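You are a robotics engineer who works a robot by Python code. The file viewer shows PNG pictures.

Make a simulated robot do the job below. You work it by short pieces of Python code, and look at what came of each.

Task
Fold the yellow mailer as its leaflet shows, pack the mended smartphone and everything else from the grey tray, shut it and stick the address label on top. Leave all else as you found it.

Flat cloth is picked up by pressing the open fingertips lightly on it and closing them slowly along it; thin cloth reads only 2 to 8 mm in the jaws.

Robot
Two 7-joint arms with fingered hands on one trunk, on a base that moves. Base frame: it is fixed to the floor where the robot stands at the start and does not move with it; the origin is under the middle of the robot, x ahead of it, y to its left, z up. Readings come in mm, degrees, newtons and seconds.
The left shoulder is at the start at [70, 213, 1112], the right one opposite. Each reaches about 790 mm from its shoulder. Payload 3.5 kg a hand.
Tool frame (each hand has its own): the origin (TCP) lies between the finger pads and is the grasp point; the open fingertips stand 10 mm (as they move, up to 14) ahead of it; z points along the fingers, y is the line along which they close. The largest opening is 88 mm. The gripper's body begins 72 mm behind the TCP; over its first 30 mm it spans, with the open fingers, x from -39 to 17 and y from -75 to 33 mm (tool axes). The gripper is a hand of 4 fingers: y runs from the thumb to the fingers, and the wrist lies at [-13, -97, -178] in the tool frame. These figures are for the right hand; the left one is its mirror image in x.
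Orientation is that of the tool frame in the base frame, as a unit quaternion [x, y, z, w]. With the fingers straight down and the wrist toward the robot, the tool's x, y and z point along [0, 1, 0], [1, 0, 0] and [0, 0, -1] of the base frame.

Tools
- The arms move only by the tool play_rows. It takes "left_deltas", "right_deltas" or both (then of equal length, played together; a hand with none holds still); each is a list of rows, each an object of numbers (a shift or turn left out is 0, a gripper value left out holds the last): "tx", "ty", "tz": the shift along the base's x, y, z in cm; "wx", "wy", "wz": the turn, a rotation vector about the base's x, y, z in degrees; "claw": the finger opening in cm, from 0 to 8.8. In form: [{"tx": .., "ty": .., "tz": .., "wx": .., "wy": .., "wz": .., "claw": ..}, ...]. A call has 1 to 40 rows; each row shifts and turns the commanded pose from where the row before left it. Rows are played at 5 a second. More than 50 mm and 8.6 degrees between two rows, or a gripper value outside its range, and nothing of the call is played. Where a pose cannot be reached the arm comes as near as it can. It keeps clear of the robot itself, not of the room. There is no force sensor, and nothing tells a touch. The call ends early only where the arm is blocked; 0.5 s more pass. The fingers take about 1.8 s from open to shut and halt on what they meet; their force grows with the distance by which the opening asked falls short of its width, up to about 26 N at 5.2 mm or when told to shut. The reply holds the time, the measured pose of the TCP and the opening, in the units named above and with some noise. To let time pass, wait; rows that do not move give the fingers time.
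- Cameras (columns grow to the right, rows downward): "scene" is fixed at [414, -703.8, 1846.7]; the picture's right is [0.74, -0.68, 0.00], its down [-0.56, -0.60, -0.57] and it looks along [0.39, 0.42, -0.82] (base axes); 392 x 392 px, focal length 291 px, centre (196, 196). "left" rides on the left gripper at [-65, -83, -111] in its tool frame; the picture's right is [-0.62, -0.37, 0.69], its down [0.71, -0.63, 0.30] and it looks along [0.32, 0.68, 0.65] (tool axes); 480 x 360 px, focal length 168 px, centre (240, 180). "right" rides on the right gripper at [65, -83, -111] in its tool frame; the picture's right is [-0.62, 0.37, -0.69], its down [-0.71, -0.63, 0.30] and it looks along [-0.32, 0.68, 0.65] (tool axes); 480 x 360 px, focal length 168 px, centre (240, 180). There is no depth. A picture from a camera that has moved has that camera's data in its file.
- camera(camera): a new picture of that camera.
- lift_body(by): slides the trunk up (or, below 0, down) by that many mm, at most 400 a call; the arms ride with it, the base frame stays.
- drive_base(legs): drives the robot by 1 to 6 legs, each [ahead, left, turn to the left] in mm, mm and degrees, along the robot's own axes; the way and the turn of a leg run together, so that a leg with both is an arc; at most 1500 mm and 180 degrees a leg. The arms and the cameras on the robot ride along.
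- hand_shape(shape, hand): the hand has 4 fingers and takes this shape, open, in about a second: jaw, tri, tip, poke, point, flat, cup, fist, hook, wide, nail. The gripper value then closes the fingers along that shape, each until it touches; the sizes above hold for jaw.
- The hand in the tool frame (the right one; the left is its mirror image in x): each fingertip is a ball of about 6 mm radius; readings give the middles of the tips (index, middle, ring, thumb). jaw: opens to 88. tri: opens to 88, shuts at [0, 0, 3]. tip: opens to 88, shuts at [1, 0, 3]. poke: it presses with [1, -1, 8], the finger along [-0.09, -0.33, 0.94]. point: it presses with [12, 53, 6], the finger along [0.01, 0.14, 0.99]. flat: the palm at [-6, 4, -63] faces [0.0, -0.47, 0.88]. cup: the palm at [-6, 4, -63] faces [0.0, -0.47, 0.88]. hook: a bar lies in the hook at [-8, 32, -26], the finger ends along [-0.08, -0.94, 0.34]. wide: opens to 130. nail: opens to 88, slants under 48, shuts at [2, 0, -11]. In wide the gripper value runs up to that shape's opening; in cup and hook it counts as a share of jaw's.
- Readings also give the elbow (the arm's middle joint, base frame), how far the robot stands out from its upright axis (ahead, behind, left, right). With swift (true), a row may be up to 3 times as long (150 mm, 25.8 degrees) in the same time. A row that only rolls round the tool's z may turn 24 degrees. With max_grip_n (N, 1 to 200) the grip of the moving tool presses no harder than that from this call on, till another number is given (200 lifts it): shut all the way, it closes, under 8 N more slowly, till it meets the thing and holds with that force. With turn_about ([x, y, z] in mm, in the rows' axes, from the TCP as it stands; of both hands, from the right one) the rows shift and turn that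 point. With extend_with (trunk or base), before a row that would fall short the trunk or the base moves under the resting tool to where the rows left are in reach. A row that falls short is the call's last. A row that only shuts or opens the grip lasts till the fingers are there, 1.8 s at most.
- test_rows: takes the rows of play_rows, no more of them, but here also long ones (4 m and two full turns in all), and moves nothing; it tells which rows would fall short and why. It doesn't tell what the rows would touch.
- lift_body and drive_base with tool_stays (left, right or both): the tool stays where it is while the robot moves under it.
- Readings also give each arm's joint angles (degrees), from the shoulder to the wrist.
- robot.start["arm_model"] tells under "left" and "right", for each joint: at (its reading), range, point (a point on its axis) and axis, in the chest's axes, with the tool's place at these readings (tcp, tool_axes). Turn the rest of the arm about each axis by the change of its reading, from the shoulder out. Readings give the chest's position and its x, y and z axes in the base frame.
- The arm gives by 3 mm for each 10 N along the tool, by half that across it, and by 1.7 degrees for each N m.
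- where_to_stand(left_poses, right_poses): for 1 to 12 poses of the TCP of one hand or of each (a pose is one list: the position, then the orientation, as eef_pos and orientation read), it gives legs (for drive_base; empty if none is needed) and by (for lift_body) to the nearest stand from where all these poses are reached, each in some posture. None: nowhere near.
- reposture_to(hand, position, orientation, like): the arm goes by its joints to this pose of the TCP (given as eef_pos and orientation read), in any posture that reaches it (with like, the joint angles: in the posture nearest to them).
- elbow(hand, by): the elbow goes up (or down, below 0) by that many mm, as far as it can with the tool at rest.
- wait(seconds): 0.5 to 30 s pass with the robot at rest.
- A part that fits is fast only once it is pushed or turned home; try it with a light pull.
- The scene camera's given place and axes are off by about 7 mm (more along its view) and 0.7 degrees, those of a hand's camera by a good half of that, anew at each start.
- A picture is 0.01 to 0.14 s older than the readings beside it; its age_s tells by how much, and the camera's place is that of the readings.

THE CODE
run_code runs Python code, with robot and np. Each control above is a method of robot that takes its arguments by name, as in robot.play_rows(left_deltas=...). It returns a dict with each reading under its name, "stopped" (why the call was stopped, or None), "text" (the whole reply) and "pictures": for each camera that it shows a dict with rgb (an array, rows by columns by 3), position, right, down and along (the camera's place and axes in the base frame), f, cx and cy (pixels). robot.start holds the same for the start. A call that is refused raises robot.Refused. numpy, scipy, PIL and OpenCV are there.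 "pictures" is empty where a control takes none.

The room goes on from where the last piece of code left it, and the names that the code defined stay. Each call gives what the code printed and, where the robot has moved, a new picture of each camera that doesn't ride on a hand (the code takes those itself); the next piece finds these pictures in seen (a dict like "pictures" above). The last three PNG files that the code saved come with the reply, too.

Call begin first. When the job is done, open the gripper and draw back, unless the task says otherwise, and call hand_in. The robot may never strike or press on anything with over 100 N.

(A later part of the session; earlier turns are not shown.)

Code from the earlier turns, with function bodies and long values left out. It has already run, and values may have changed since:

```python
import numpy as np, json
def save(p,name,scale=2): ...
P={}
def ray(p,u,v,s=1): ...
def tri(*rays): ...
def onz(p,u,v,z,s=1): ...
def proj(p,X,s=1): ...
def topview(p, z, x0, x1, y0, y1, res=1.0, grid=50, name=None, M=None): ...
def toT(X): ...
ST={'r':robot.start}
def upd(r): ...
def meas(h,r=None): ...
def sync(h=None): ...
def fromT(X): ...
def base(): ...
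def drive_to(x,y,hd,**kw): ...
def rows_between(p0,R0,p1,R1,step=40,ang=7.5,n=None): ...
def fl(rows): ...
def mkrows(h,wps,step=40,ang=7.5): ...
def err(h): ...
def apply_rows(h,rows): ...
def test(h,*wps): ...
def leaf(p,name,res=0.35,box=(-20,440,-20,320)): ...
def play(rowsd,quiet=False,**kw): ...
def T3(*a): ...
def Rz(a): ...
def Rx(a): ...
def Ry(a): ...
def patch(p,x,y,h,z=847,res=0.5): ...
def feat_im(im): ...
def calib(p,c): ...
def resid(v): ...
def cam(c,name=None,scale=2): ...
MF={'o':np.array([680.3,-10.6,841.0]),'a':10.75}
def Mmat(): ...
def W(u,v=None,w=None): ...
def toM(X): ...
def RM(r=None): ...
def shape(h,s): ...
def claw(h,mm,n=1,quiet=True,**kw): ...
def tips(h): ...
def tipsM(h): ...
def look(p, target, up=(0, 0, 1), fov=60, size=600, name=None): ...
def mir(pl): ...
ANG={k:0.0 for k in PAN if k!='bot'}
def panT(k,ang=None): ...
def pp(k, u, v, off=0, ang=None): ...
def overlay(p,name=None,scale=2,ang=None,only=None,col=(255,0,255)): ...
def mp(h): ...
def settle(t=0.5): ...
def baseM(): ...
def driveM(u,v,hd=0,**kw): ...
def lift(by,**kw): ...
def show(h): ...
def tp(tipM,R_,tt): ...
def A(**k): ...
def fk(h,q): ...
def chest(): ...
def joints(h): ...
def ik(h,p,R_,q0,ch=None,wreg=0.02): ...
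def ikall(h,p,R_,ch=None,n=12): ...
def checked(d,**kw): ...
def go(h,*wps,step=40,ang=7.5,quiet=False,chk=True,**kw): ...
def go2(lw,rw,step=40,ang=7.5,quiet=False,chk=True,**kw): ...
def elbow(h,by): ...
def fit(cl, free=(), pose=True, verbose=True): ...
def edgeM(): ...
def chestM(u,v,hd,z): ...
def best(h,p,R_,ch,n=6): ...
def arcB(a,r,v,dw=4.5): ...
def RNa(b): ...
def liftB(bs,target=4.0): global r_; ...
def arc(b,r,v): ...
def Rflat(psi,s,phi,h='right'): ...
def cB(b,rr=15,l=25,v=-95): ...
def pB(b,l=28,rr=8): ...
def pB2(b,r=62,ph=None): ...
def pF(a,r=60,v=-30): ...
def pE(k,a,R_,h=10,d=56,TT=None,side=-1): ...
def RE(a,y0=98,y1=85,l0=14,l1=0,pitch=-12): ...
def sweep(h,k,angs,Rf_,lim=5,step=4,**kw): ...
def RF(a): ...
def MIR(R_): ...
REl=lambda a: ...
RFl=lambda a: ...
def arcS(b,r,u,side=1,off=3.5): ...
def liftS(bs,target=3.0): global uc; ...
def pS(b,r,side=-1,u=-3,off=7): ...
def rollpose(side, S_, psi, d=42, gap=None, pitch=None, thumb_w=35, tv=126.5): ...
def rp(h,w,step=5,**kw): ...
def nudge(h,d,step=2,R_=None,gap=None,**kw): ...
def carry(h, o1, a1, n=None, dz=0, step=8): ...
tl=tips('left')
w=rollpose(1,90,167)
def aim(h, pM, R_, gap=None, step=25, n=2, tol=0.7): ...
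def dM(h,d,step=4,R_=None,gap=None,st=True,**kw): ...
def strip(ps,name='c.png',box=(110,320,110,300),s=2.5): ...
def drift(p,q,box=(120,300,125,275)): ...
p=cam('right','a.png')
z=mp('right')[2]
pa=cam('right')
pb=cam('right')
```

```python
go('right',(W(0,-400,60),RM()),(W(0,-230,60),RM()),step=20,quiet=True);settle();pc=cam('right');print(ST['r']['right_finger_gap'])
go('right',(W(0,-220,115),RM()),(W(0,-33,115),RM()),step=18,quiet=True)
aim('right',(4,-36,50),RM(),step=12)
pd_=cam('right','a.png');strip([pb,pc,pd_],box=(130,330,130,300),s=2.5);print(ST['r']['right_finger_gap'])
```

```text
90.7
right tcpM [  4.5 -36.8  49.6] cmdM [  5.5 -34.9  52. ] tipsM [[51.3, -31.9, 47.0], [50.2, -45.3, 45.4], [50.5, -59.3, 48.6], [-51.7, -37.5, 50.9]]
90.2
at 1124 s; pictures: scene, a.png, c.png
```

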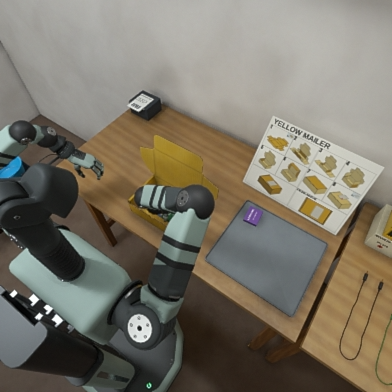

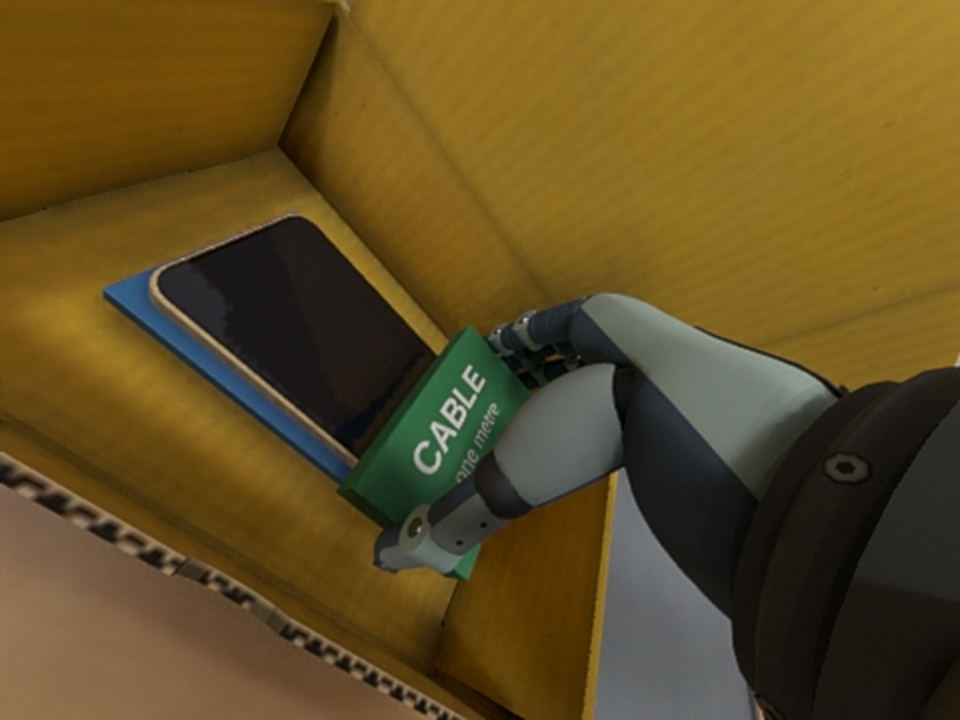

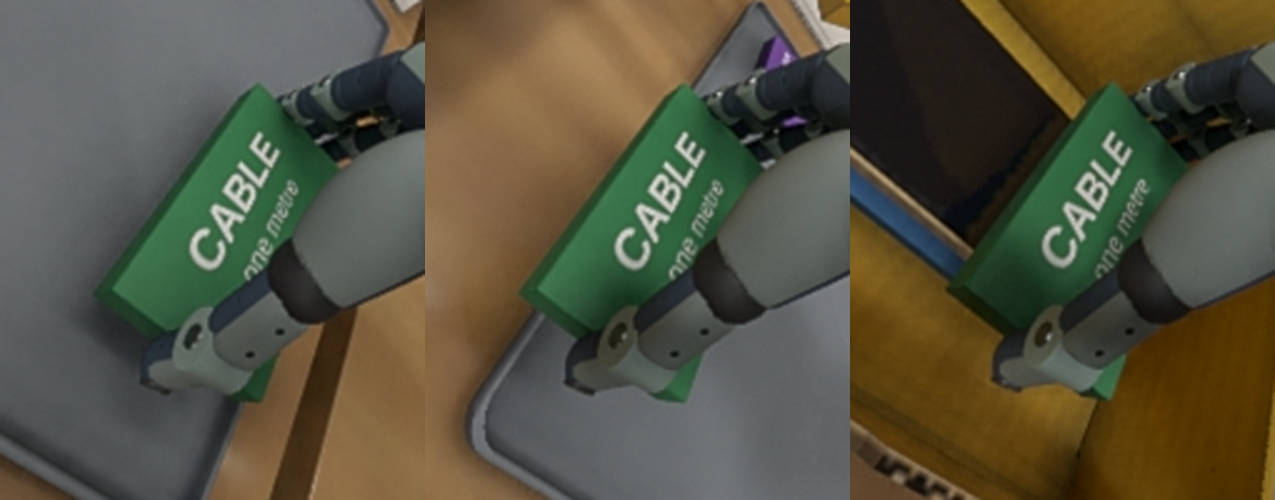

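```python
dM('right',(4,1,-15.5),step=3);print(err('right'))
dM('right',(-3,0,0),gap=104,step=1);settle()
show('right')
dM('right',(-2,0,45),step=8)
p=cam('right','a.png');topview(p,38,-100,100,-130,130,res=0.3,grid=20,name='ta.png',M=Mmat())
go('right',(W(-3,-30,130),RM()),(W(-5,-150,130),RM()),(W(0,-320,120),RM()),step=35,quiet=True)
shape('right','jaw')
Re=RM(Rz(4.8))
go('right',(W(175,-300,90),Re,84),step=30,quiet=True)
aim('right',(175,-291,36),Re,84)
p=cam('right');topview(p,16,110,250,-360,-200,res=0.2,grid=10,name='tb.png',M=Mmat())
```

```text
right tcp [  8.1 -35.8  37.4] tips [[55.3, -31.9, 34.8], [53.3, -45.1, 34.4], [52.8, -58.3, 37.1], [-49.0, -34.6, 40.0]] gap 90.4
(array([-0.9, -2.1,  0.9]), array([ 0.1, -0.5,  0.3]))
right tcp [  4.2 -36.1  33.4] tips [[61.9, -31.3, 36.6], [61.9, -44.3, 34.4], [62.3, -58.9, 37.7], [-57.0, -35.5, 38.2]] gap 107.4
right tcpM [  4.3 -36.2  33.5] cmdM [  6.5 -33.9  36.5] tipsM [[62.3, -30.7, 35.2], [62.0, -44.3, 34.6], [62.4, -58.9, 37.8], [-54.7, -36.5, 36.0]]
right tcp [  3.8 -37.3  80. ] tips [[61.9, -31.8, 81.7], [61.5, -45.4, 81.1], [61.9, -60.0, 84.3], [-54.4, -37.9, 82.1]] gap 104.3
right tcpM [ 175.1 -291.1   36.7] cmdM [ 176.1 -287.9   39.5] tipsM [[221.1, -282.5, 34.1], [223.3, -295.8, 34.0], [224.7, -309.1, 36.5], [126.8, -295.4, 35.3]]
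at 1140 s; pictures: scene, a.png, ta.png, tb.png
```

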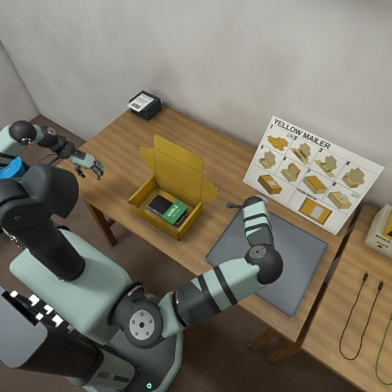

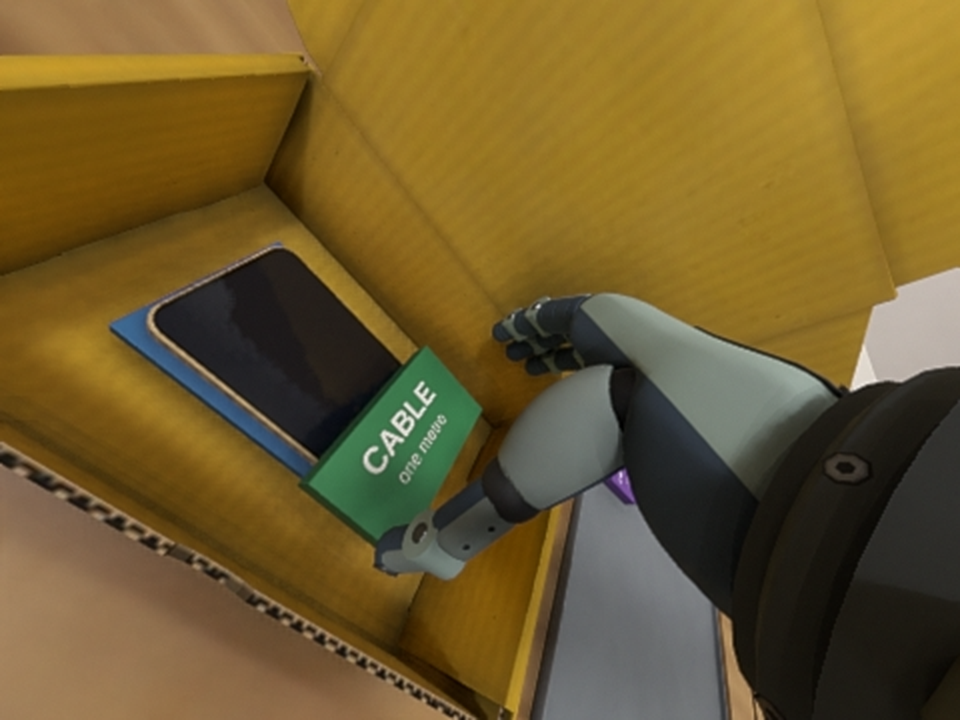

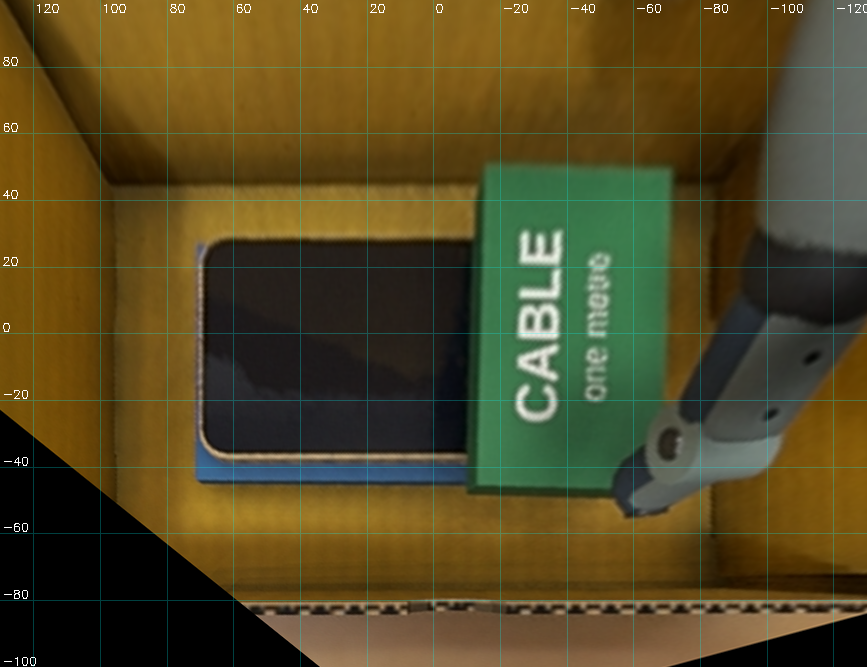

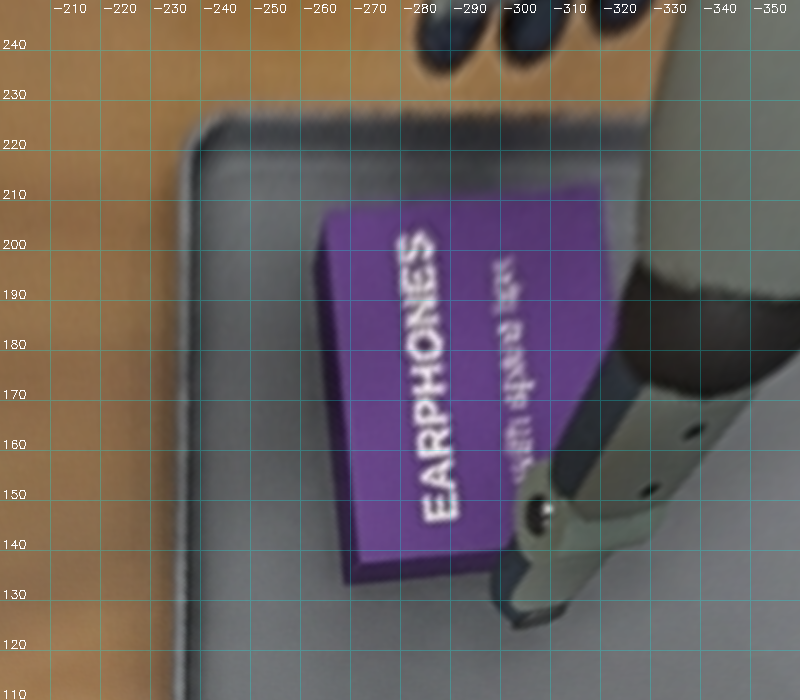

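```python
dM('right',(0,0,-12),gap=80,step=5);z=mp('right')[2];dM('right',(0,0,13.5-z),step=3);print(err('right'))
play({'right':[{'claw':0}]},True,max_grip_n=8);settle();show('right');print(ST['r']['right_finger_gap'])
pa=cam('right')
dM('right',(-5,0,25),step=5);settle(1)
pb=cam('right');strip([pa,pb],box=(130,330,130,300),s=3);print(ST['r']['right_finger_gap'])
```

```text
right tcp [ 175.4 -291.2   26.1] tips [[219.2, -282.6, 23.4], [222.2, -296.4, 23.5], [223.0, -310.6, 26.0], [130.1, -295.1, 23.5]] gap 75.9
right tcp [ 175.7 -290.2   13. ] tips [[219.4, -281.6, 10.4], [222.4, -295.4, 10.5], [223.2, -309.6, 12.9], [130.3, -294.2, 10.3]] gap 75.9
(array([ 0.1, -2.4, -1.9]), array([ 0.1, -0.1,  0.2]))
right tcpM [ 175.7 -290.2   13.5] cmdM [ 176.1 -287.9   14.9] tipsM [[214.4, -282.2, 11.1], [215.0, -295.5, 11.0], [215.9, -309.9, 13.6], [137.3, -293.9, 11.0]]
63.8
right tcp [ 170.4 -292.2   36.6] tips [[209.1, -284.3, 34.2], [209.7, -297.6, 34.1], [210.6, -312.0, 36.6], [131.9, -295.9, 34.1]] gap 63.8
63.8
at 1148 s; pictures: scene, c.png
```

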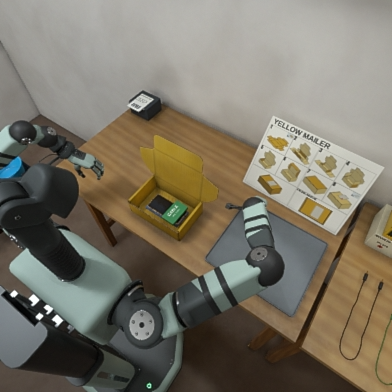

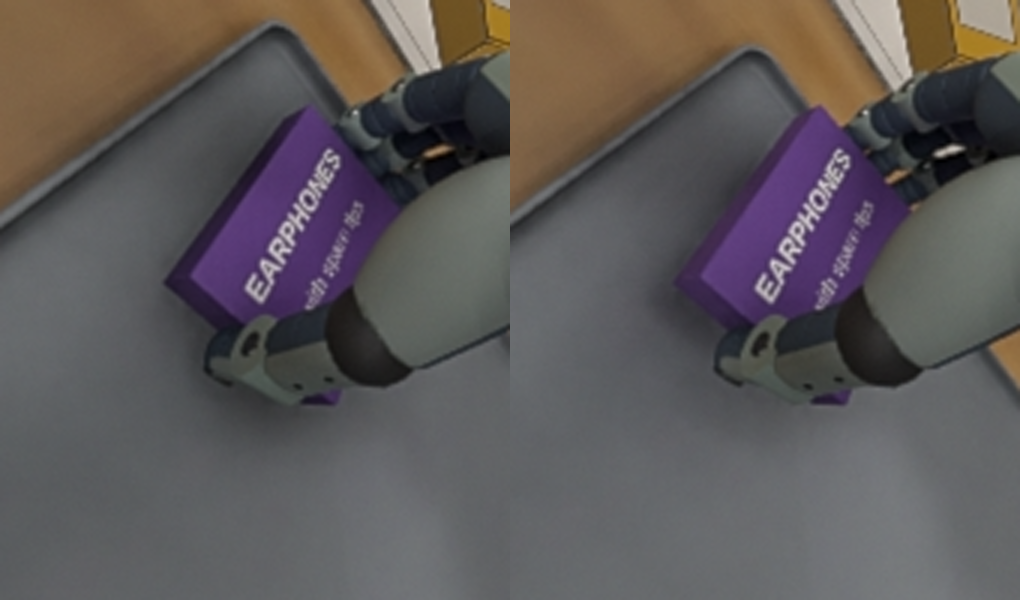

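```python
go('right',(W(100,-300,70),RM()),(W(0,-280,110),RM()),(W(0,-200,118),RM()),(W(0,32,118),RM()),step=25,quiet=True)
aim('right',(5,30,52),RM(),step=12)
dM('right',(0,0,-15.5),step=3);print(err('right'))
claw('right',84);settle()
dM('right',(0,0,50),step=8)
p=cam('right','a.png');topview(p,38,-100,100,-130,130,res=0.3,grid=20,name='ta.png',M=Mmat())
play({'right':[{'claw':8.4}]},True,max_grip_n=200)
go('right',(W(-3,20,135),RM()),(W(-40,-150,150),RM(Rz(30))),(W(-40,-220,150),RM(Rz(70))),step=35,quiet=True)
p=cam('scene','s.png')
```

```text
right tcpM [ 3.9 29.  52.3] cmdM [ 5.3 32.4 54.7] tipsM [[43.2, 33.6, 50.0], [42.6, 20.3, 49.9], [42.3, 5.9, 52.5], [-34.0, 28.7, 49.2]]
right tcp [ 6.1 30.1 37.9] tips [[45.5, 33.7, 35.3], [44.8, 21.4, 35.5], [44.5, 7.0, 38.1], [-32.3, 30.6, 35.8]] gap 63.7
(array([ 1.4, -2.1, -1.3]), array([-0.1, -0.3,  0. ]))
right tcp [ 6.  28.5 87.4] tips [[53.8, 34.0, 84.2], [53.1, 19.1, 83.7], [53.6, 5.8, 88.0], [-42.6, 28.6, 85.1]] gap 81.2
at 1167 s; pictures: scene, a.png, ta.png, s.png
```

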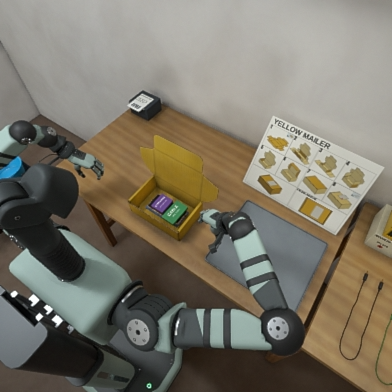

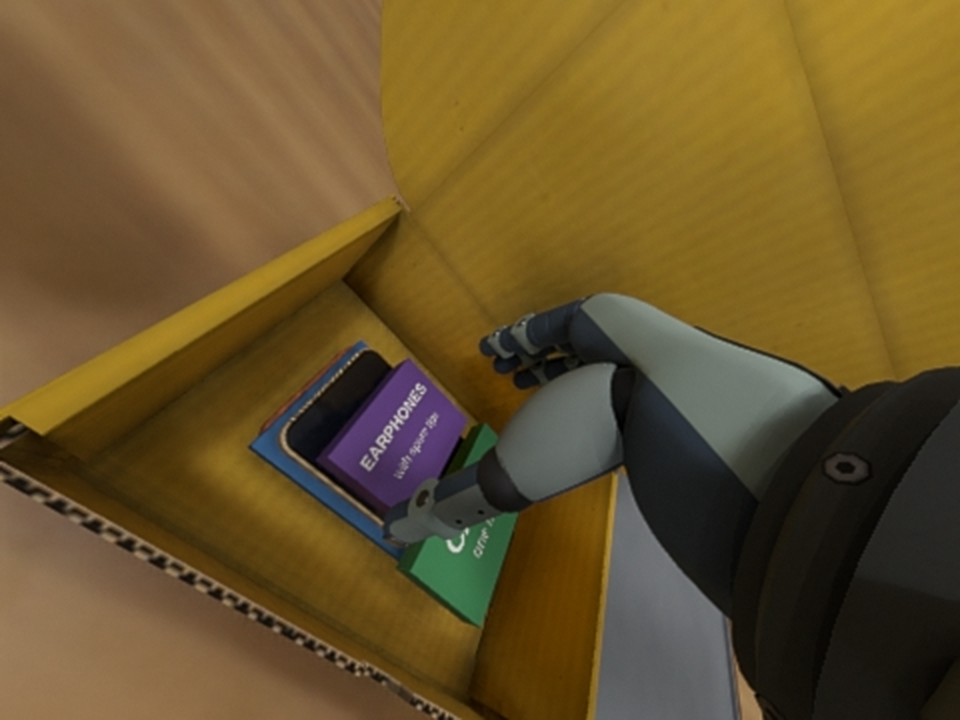

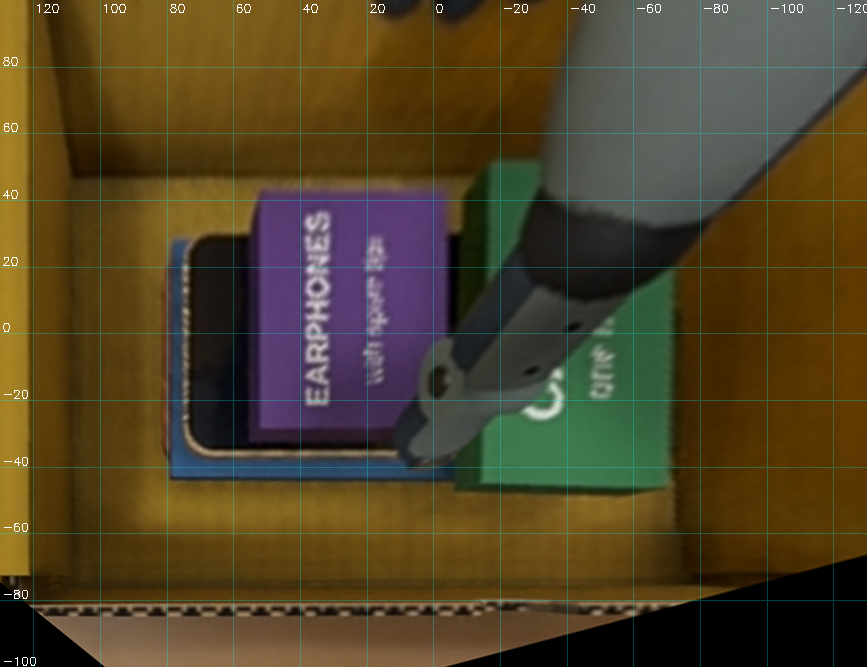

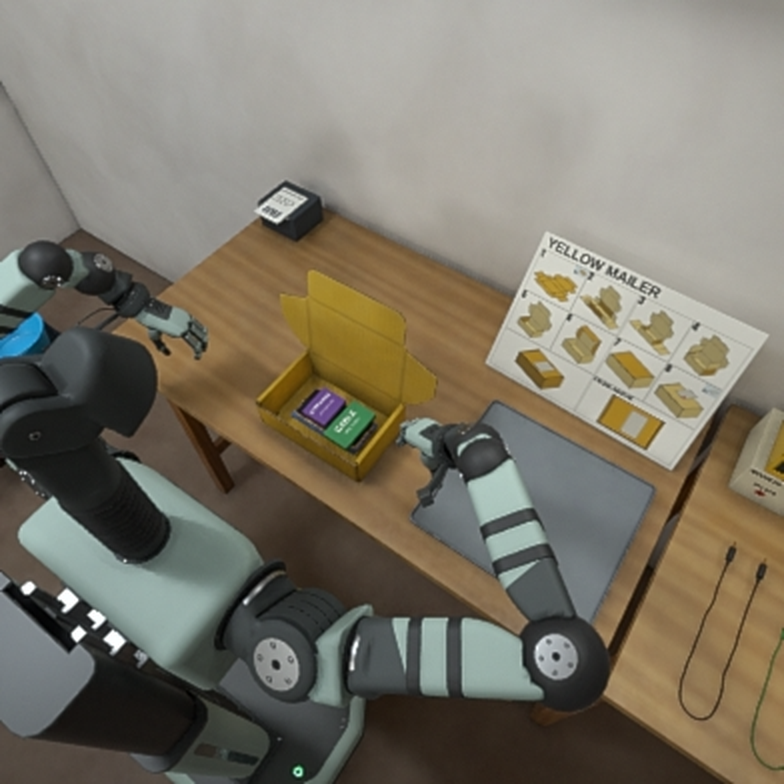

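```python
driveM(-465,0,0);lift(50);show('left');show('right')
go2([(W(-90,230,230),RM(Rz(-55)*Ry(-10)))],[(W(-90,-230,230),RM(Rz(55)*Ry(-10)))],quiet=True);settle()
pl=cam('left');overlay(pl,'l.png');pr=cam('right');overlay(pr,'r.png');print(joints('left'),joints('right'))
```

```text
base [ 283.9 -292.8   13. ] None
baseM (array([-467.3,   -4.3]), np.float64(-0.06874476646489391))
chest [287.3, -289.8, 1164.1] None
left tcpM [-123.4  301.7  218.1] cmdM [-123.4  301.7  218.1] tipsM [[-114.0, 275.2, 215.1], [-101.5, 282.6, 215.0], [-89.1, 288.0, 217.4], [-137.9, 327.1, 215.6]]
right tcpM [ -54.7 -170.2  197.2] cmdM [ -54.7 -170.2  197.2] tipsM [[-43.6, -123.5, 194.1], [-29.8, -129.2, 193.6], [-17.1, -133.2, 197.9], [-71.4, -215.9, 194.8]]
[155.9  86.9  52.8 133.1  58.5 -24.3 -82.9] [148.6  86.8  60.9 133.8  59.3 -23.7 -81.7]
at 1172 s; pictures: scene, l.png, r.png
```

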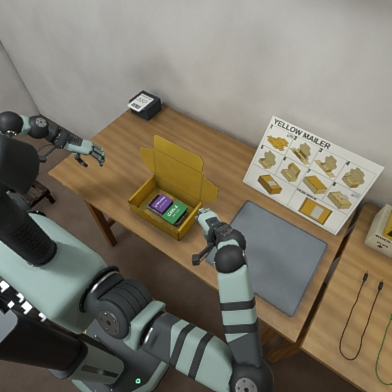

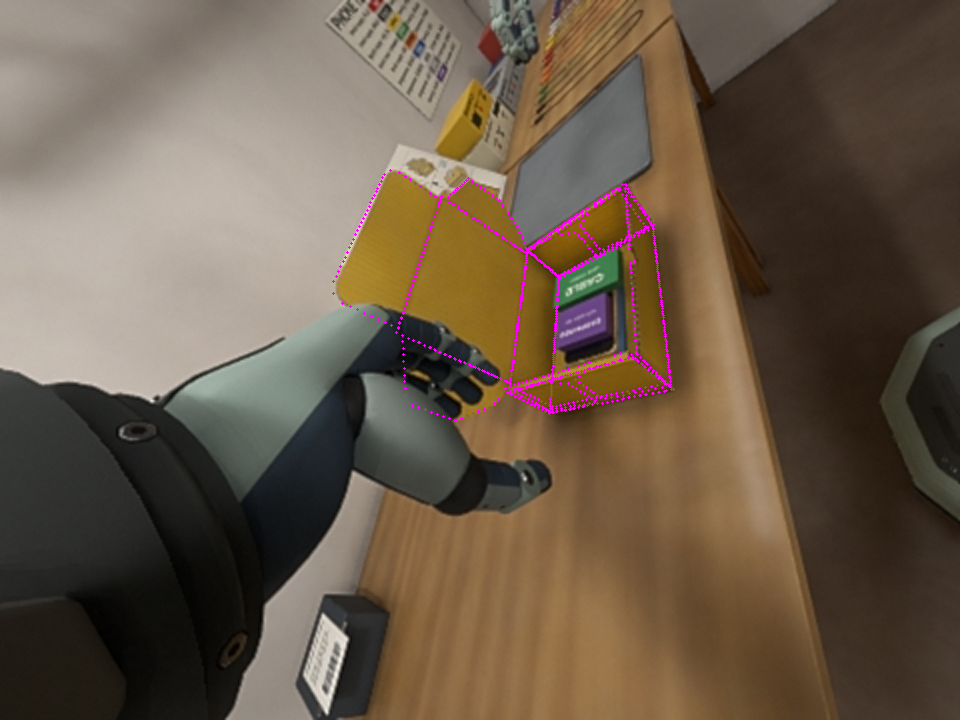

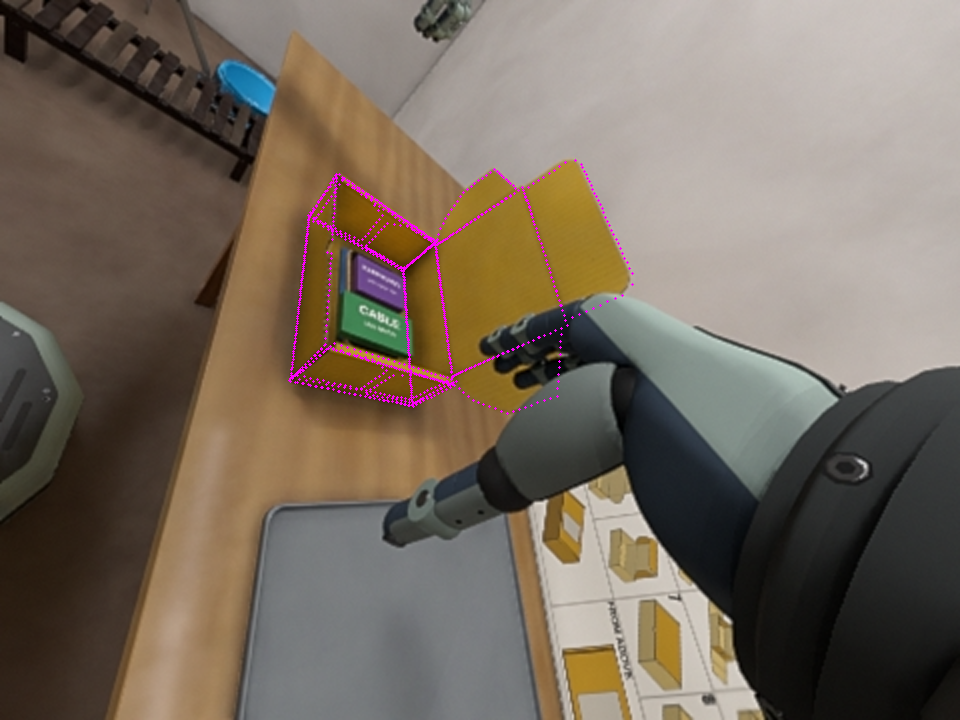

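```python
HG=np.array([75.1,0,78.5])
def Lp(s,n,v,phi):
    a=np.radians(phi);return HG+s*np.array([-np.sin(a),0,np.cos(a)])+n*np.array([-np.cos(a),0,-np.sin(a)])+np.array([0,v,0])
def Tk(th,r,v,phi,off=7):
    a=np.radians(th);return Lp(148.5+r*np.cos(a)+off*np.sin(a),r*np.sin(a)-off*np.cos(a),v,phi)
def Wg(be,d,s,side,phi,off=7):
    a=np.radians(be);return Lp(s,d*np.sin(a)-off*np.cos(a),side*(108+d*np.cos(a)+off*np.sin(a)),phi)
def AL(phi,**k): return A(lid=phi+90-ANG['B'],**k)
PH=-7.0
print(Lp(148.5,0,0,PH),pp('lid',302.5,0))
RHo=RM(Rz(-30)*Ry(-38))
go('left',(W(-60,130,200),RHo),quiet=True)
shape('left','flat');settle();tl=tips('left');print(tl)
go('left',tp(Lp(130,30,18,PH),RHo,tl[1]),step=25,quiet=True);settle();show('left')
claw('right',80);settle();tr=tips('right');print(tr)
Rt=RM(Rz(5))
w=tp(Tk(0,55,-30,PH,off=14)+[0,0,45],Rt,tr[1]);print(toM(w[0]))
go('right',(W(-40,-150,310),RM(Rz(30))),w,step=30,quiet=True);settle();show('right')
p=cam('right');overlay(p,'r.png');p=cam('left');overlay(p,'l.png')
```

```text
[ 93.2   0.  225.9] [ 93.4   0.  225.9]
left hand would fall short: row 3, 4, 5 (row 3: joint 4 at its end (1 is at the shoulder); short by 23.0 mm and 8.0 degrees; the last pose is in reach with the trunk moved by -200.0 mm; with extend_with the robot looks for a place from which the rows are in reach)
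left fingertips at the last pose, as now bent (base frame): [[672.0, -81.0, 1057.0], [676.0, -68.0, 1057.0], [679.0, -54.0, 1060.0], [630.0, -63.0, 1023.0]]
Traceback (most recent call last):
  File "code162", line 12, in <module>
    go('left',(W(-60,130,200),RHo),quiet=True)
    ~~^^^^^^^^^^^^^^^^^^^^^^^^^^^^^^^^^^^^^^^^
  File "code20", line 36, in go
    if chk: checked({h:rows[i:i+40]})
            ~~~~~~~^^^^^^^^^^^^^^^^^^
  File "code20", line 32, in checked
    print(r['text']);raise RuntimeError('not in reach; nothing moved')
                     ^^^^^^^^^^^^^^^^^^^^^^^^^^^^^^^^^^^^^^^^^^^^^^^^^
RuntimeError: not in reach; nothing moved
at 1172 s; pictures: scene
```

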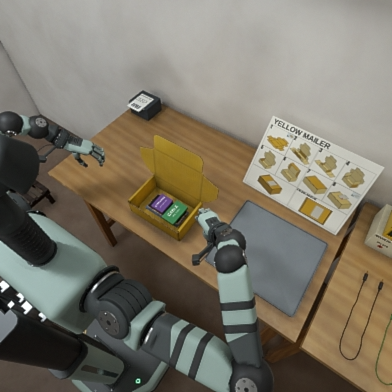

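```python
driveM(-552,0,0)
go('left',(W(-70,100,200),RHo),quiet=True)
shape('left','flat');settle();tl=tips('left');print(tl)
go('left',tp(Lp(130,30,18,PH),RHo,tl[1]),step=25,quiet=True);settle();show('left')
claw('right',80);settle();tr=tips('right');print(tr)
Rt=RM(Rz(5))
w=tp(Tk(0,55,-30,PH,off=14)+[0,0,45],Rt,tr[1]);print(toM(w[0]))
go('right',(W(-60,-150,310),RM(Rz(30))),w,step=30,quiet=True);settle();show('right')
p=cam('right');overlay(p,'r.png');p=cam('left');overlay(p,'l.png')
```

```text
base [ 202.7 -305.1   13.1] None
baseM (array([-549.3,    2. ]), np.float64(0.03125523353510573))
[[-10.8  80.4 -19.7]
 [  8.9  89.  -16.6]
 [ 27.3  82.1 -20. ]
 [-34.2  47.1 -39.6]]
left tcpM [  5.6  39.7 144.1] cmdM [  4.8  40.2 143.3] tipsM [[44.6, 4.7, 209.0], [62.0, 17.5, 211.9], [64.6, 37.2, 210.4], [-0.4, 3.5, 204.2]]
[[  4.7  44.8   4.4]
 [ -9.2  45.    3.4]
 [-23.5  45.8  -0.4]
 [ -0.1 -47.4   1.5]]
[ 68.2 -24.8 327.2]
right tcpM [ 71.2 -22.4 328.2] cmdM [ 68.2 -24.8 327.2] tipsM [[115.5, -13.9, 323.9], [116.8, -27.7, 324.9], [118.9, -41.9, 328.7], [24.0, -26.6, 326.6]]
at 1185 s; pictures: scene, r.png, l.png
```

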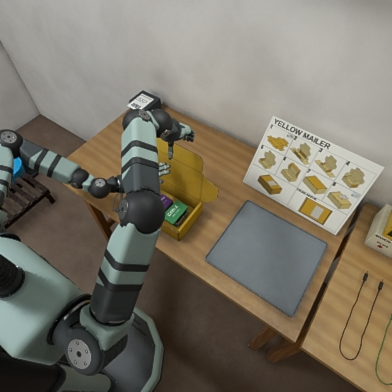

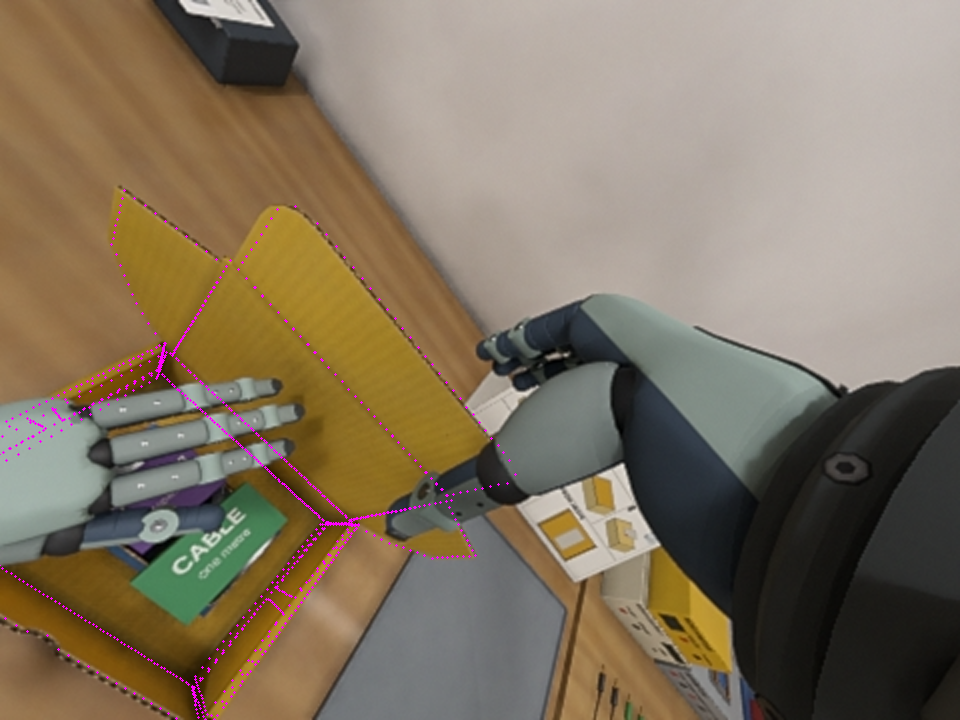

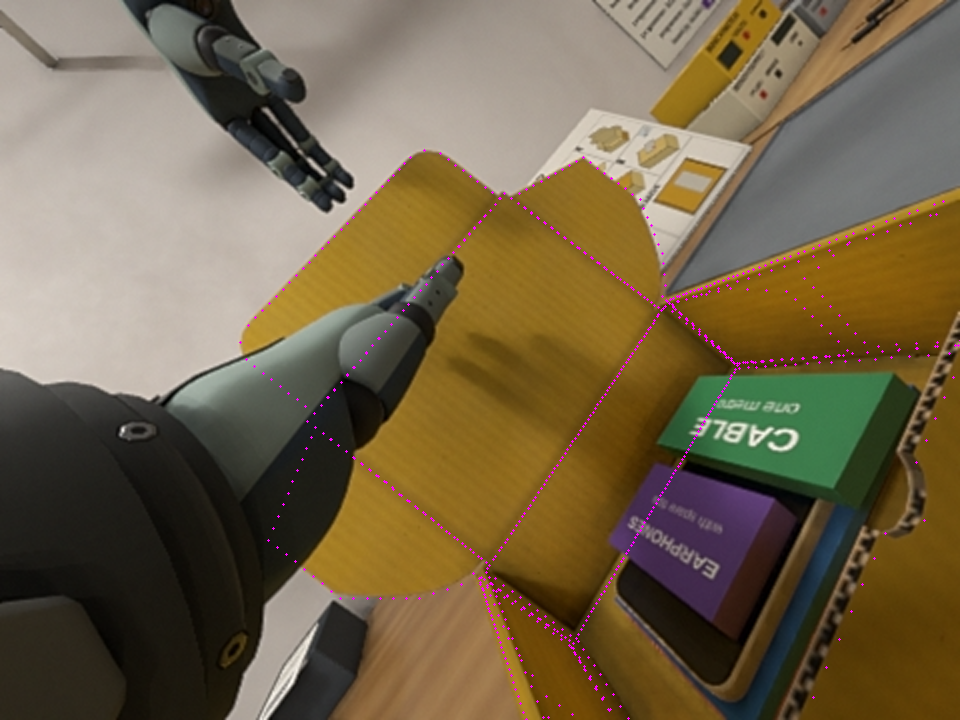

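```python
go('left',tp(Lp(130,9,5,0),RHo,tl[1]),step=8,quiet=True)
def tkp(th,phi=0,r=53,v=0,off=7):
    f=np.clip(th/95,0,1);R_=RM(Rz(5+30*f)*Ry(-12*f))
    return tp(Tk(th,r,v,phi,off)-np.array([2,0,0]),R_,tr[1])
w=tkp(0,PH,55,0,14);go('right',(w[0]+[0,0,45],w[1]),w,step=12,quiet=True);settle();show('right')
go('right',tkp(0,0),tkp(15),tkp(30),tkp(45),step=6,quiet=True);settle();show('right');show('left')
p=cam('right');overlay(p,'r.png',ang=AL(0,tuck=45));p=cam('left');overlay(p,'l.png',ang=AL(0,tuck=45))
```

```text
right tcpM [ 67.9   5.4 282.4] cmdM [ 66.2   5.2 282.2] tipsM [[112.2, 13.9, 278.1], [113.6, 0.1, 279.1], [115.6, -14.1, 282.9], [20.7, 1.3, 280.8]]
right tcpM [ -2.7  -3.9 269.9] cmdM [ -5.1  -6.2 268.4] tipsM [[38.8, 16.5, 271.7], [43.3, 3.2, 270.9], [48.0, -11.1, 274.9], [-47.1, -19.5, 263.6]]
left tcpM [  8.5  26.  138.4] cmdM [  9.8  27.2 140.6] tipsM [[47.0, -9.8, 203.3], [64.5, 0.1, 205.1], [65.9, 23.4, 206.4], [1.9, -10.4, 198.3]]
at 1194 s; pictures: scene, r.png, l.png
```

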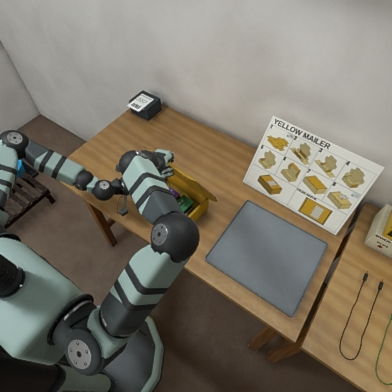

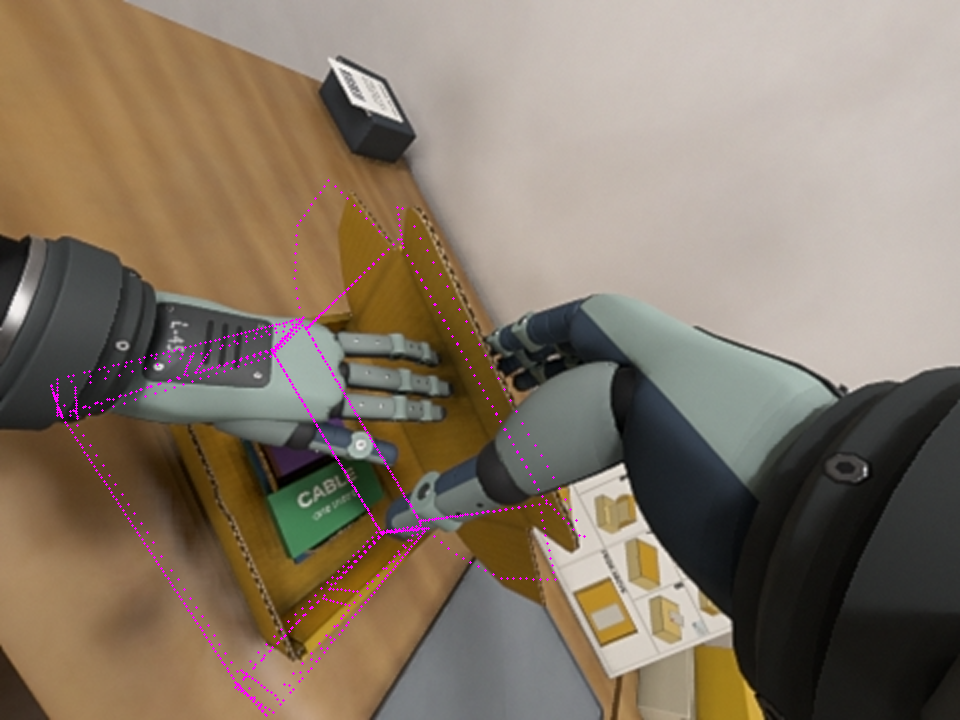

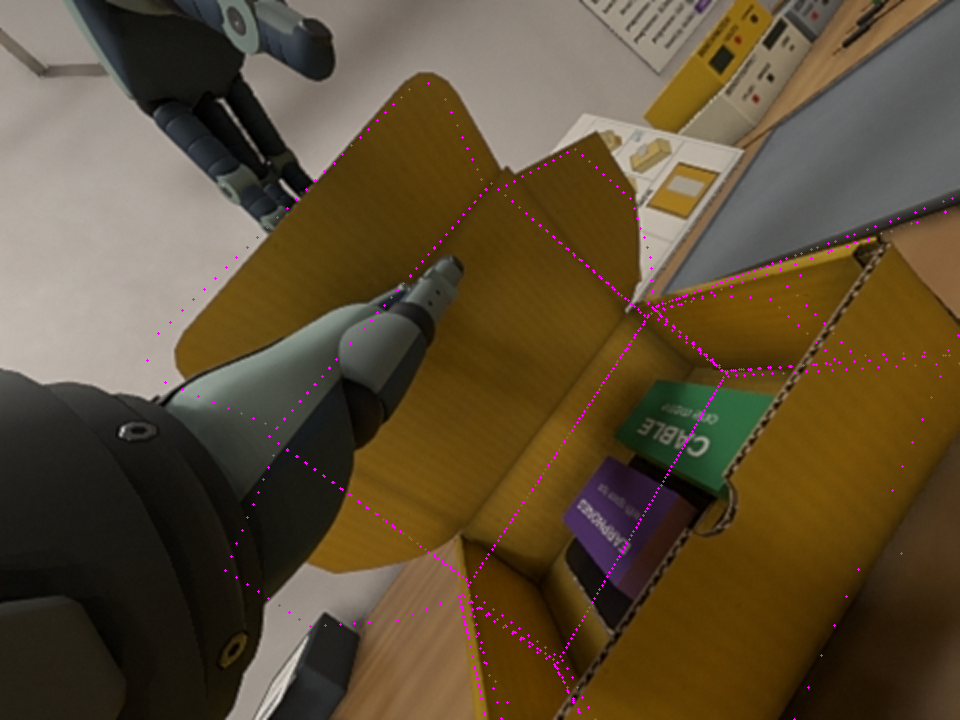

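```python
pl=P['left'];pr=P['right'];MF0=dict(o=MF['o'].copy(),a=MF['a'])
ANG['tuck']=30.
fit([(pl,884,243,2,'F',-153,-116.5),(pl,461,537,2,'B',154,116.5),(pl,628,311,2,'B',154,-116.5),(pl,596,133,2,'wR',273,-175),(pl,507,168,2,'lid',302.5,-108),(pl,339,573,2,'wL',217,175),(pr,300,658,2,'F',-153,-116.5),(pr,352,195,2,'wL',273,175),(pr,545,603,2,'wR',217,-175),(pl,425,73,2,'tuck',371,-96),(pr,412,208,2,'tuck',371,96)],free=['lid','tuck'])
print(Rz(-MF0['a']).apply(MF['o']-MF0['o']),MF['a']-MF0['a']);show('left');show('right');print(err('left'),err('right'))
overlay(pr,'r.png');overlay(pl,'l.png')
```

```text
MF {'o': array([ 778.4, -175.8,  841. ]), 'a': np.float64(6.645017050569447)} {'lid': 16.5, 'tuck': 20.8} res px [ -0.2  -1.7   0.4   2.    4.2  -1.4  -0.4   0.6   1.2   1.1   1.5   1.3   1.   -0.5   2.2   0.9 -20.7  -9.7   3.3  -1.3   3.    2.9]
[40.8 -2.3  0. ] -6.423727715895447
left tcpM [-35.2  24.5 138.4] cmdM [-34.1  25.9 140.6] tipsM [[7.0, -6.7, 203.3], [23.3, 5.0, 205.1], [22.1, 28.3, 206.4], [-37.7, -12.4, 198.3]]
right tcpM [-43.   -6.5 269.9] cmdM [-45.1  -9.  268.4] tipsM [[-4.0, 18.4, 271.7], [1.9, 5.8, 270.9], [8.2, -8.0, 274.9], [-85.4, -27.0, 263.6]]
(array([-0.9, -1.5, -2.2]), array([ 0.5, -0.1, -0.4])) (array([1.8, 2.7, 1.5]), array([ 0.2, -0.1,  0. ]))
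at 1194 s; pictures: r.png, l.png
```

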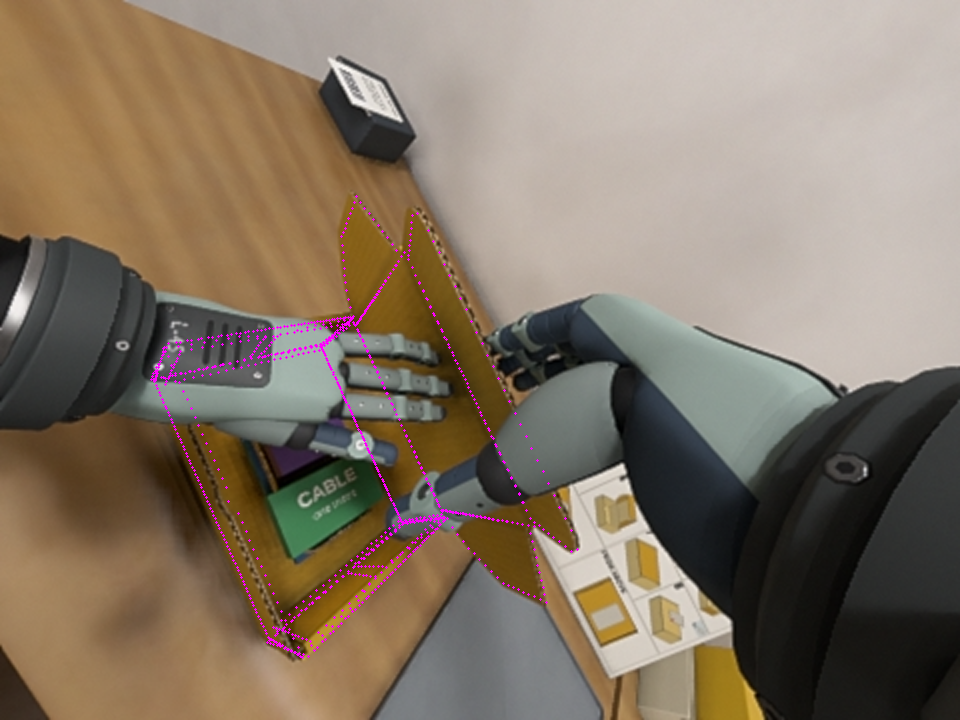

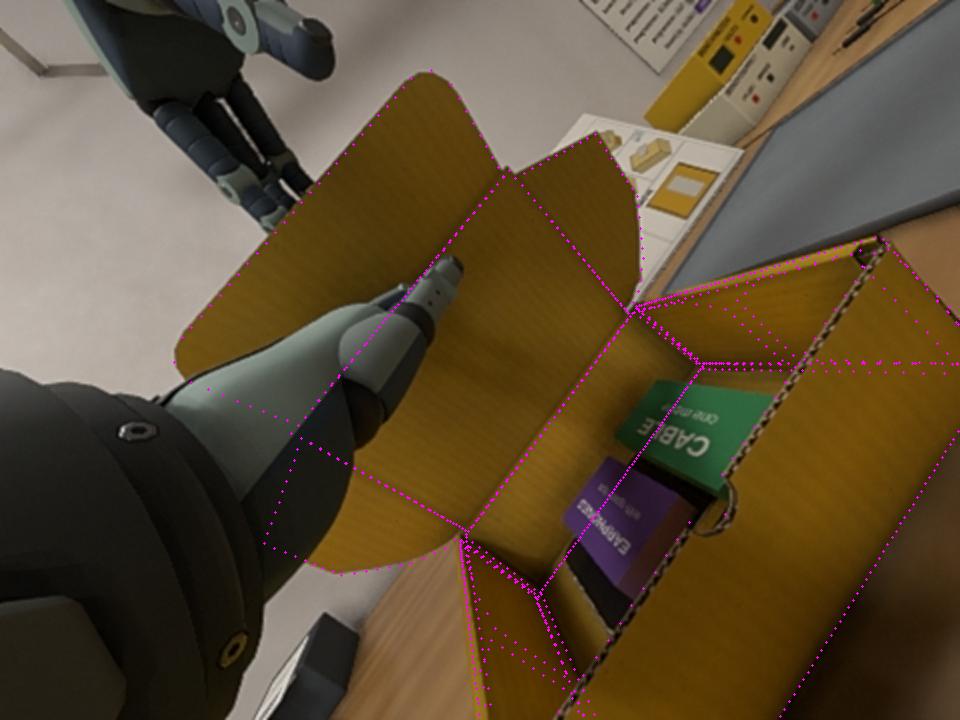

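```python
def PHI(): return float(ANG['B']+ANG['lid']-90)
print(PHI())
w=tkp(0,5,55,0,12)
go('right',tkp(5,15),w,step=8,quiet=True);settle();show('right')
pl=cam('left');overlay(pl,'l.png',ang=AL(5,tuck=0));pr=cam('right');overlay(pr,'r.png',ang=AL(5,tuck=0))
```

```text
17.536600058754175
right tcpM [ 22.2   7.1 286.7] cmdM [ 21.7   5.2 285.7] tipsM [[64.1, 15.4, 283.1], [68.3, 1.3, 283.6], [70.0, -12.0, 287.3], [-25.0, 2.6, 285.0]]
at 1197 s; pictures: scene, l.png, r.png
```

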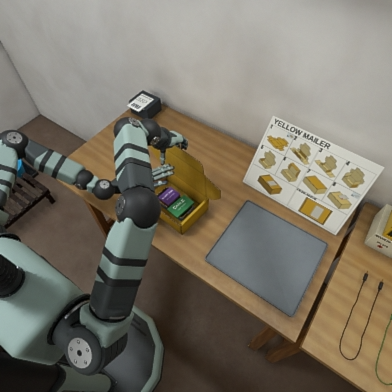

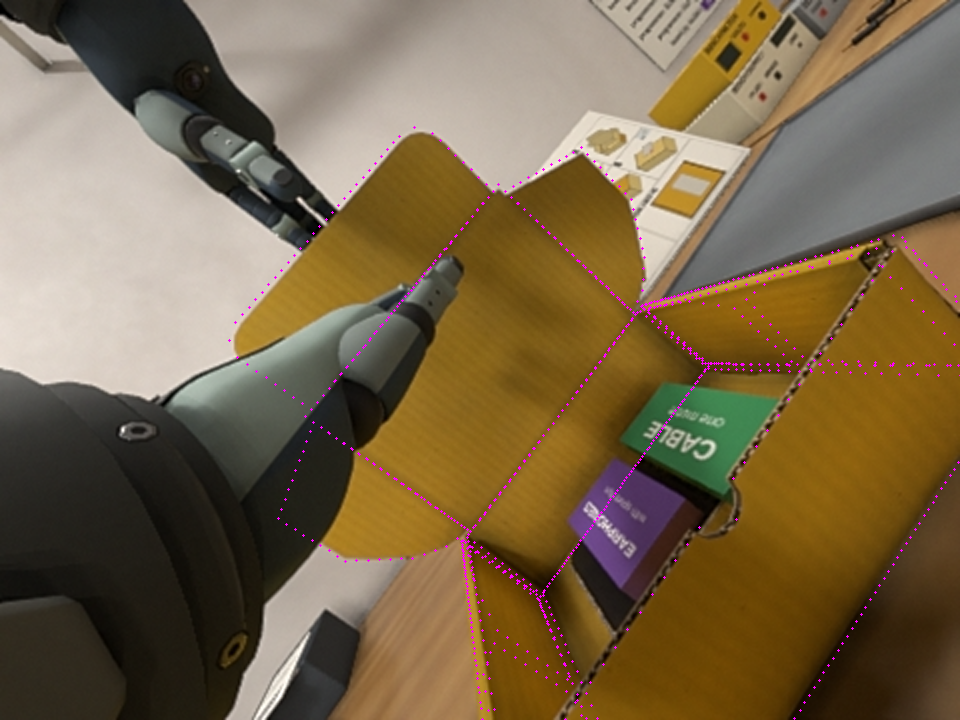

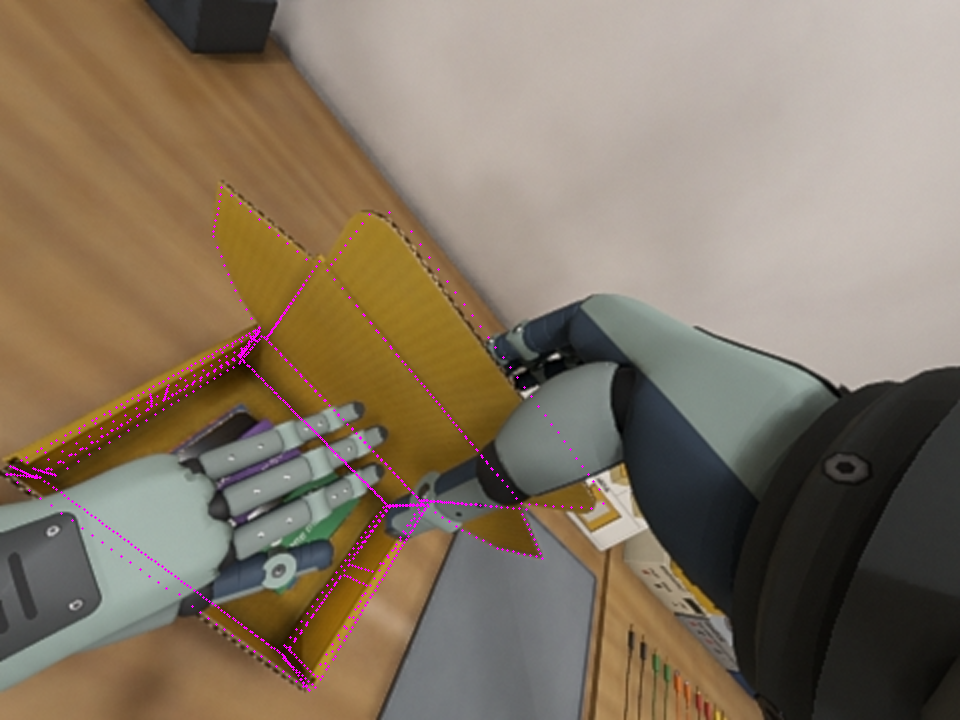

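```python
RHo=RM(Rz(-28)*Ry(-62))
go('left',tp(Lp(125,25,0,28),RM(Rz(-28)*Ry(-45)),tl[1]),tp(Lp(138,7.5,-5,28),RHo,tl[1]),step=12,quiet=True);settle();show('left')
def tkp(th,phi=0,r=56,v=3,off=7):
    R_=RM(Rz(5+8*np.clip(th/95,0,1))*Ry(-12*np.clip(phi/28,0,1)))
    return tp(Tk(th,r,v,phi,off)-np.array([2,0,0]),R_,tr[1])
go('right',tkp(4,10),tkp(7,20),tkp(10,28),tkp(25,28),tkp(40,28),tkp(55,28),step=6,quiet=True);settle();show('right');show('left')
pr=cam('right');overlay(pr,'r.png',ang=AL(28,tuck=55));pl=cam('left');overlay(pl,'l.png',ang=AL(28,tuck=55))
```

```text
left tcpM [-23.5  -0.4 108.5] cmdM [-24.4  -0.1 110.5] tipsM [[-11.0, -19.6, 188.8], [4.3, -4.7, 195.0], [6.8, 14.0, 191.2], [-51.2, -24.6, 168.5]]
right tcpM [-93.6   5.8 221.2] cmdM [-97.    4.6 217.4] tipsM [[-50.2, 19.0, 227.5], [-47.2, 4.3, 226.9], [-45.5, -9.8, 231.3], [-138.9, -2.1, 209.6]]
left tcpM [-24.5   0.4 106. ] cmdM [-24.4  -0.1 110.5] tipsM [[-12.3, -18.9, 186.3], [0.2, -1.7, 194.9], [7.2, 14.3, 185.8], [-52.4, -24.0, 165.9]]
at 1206 s; pictures: scene, r.png, l.png
```

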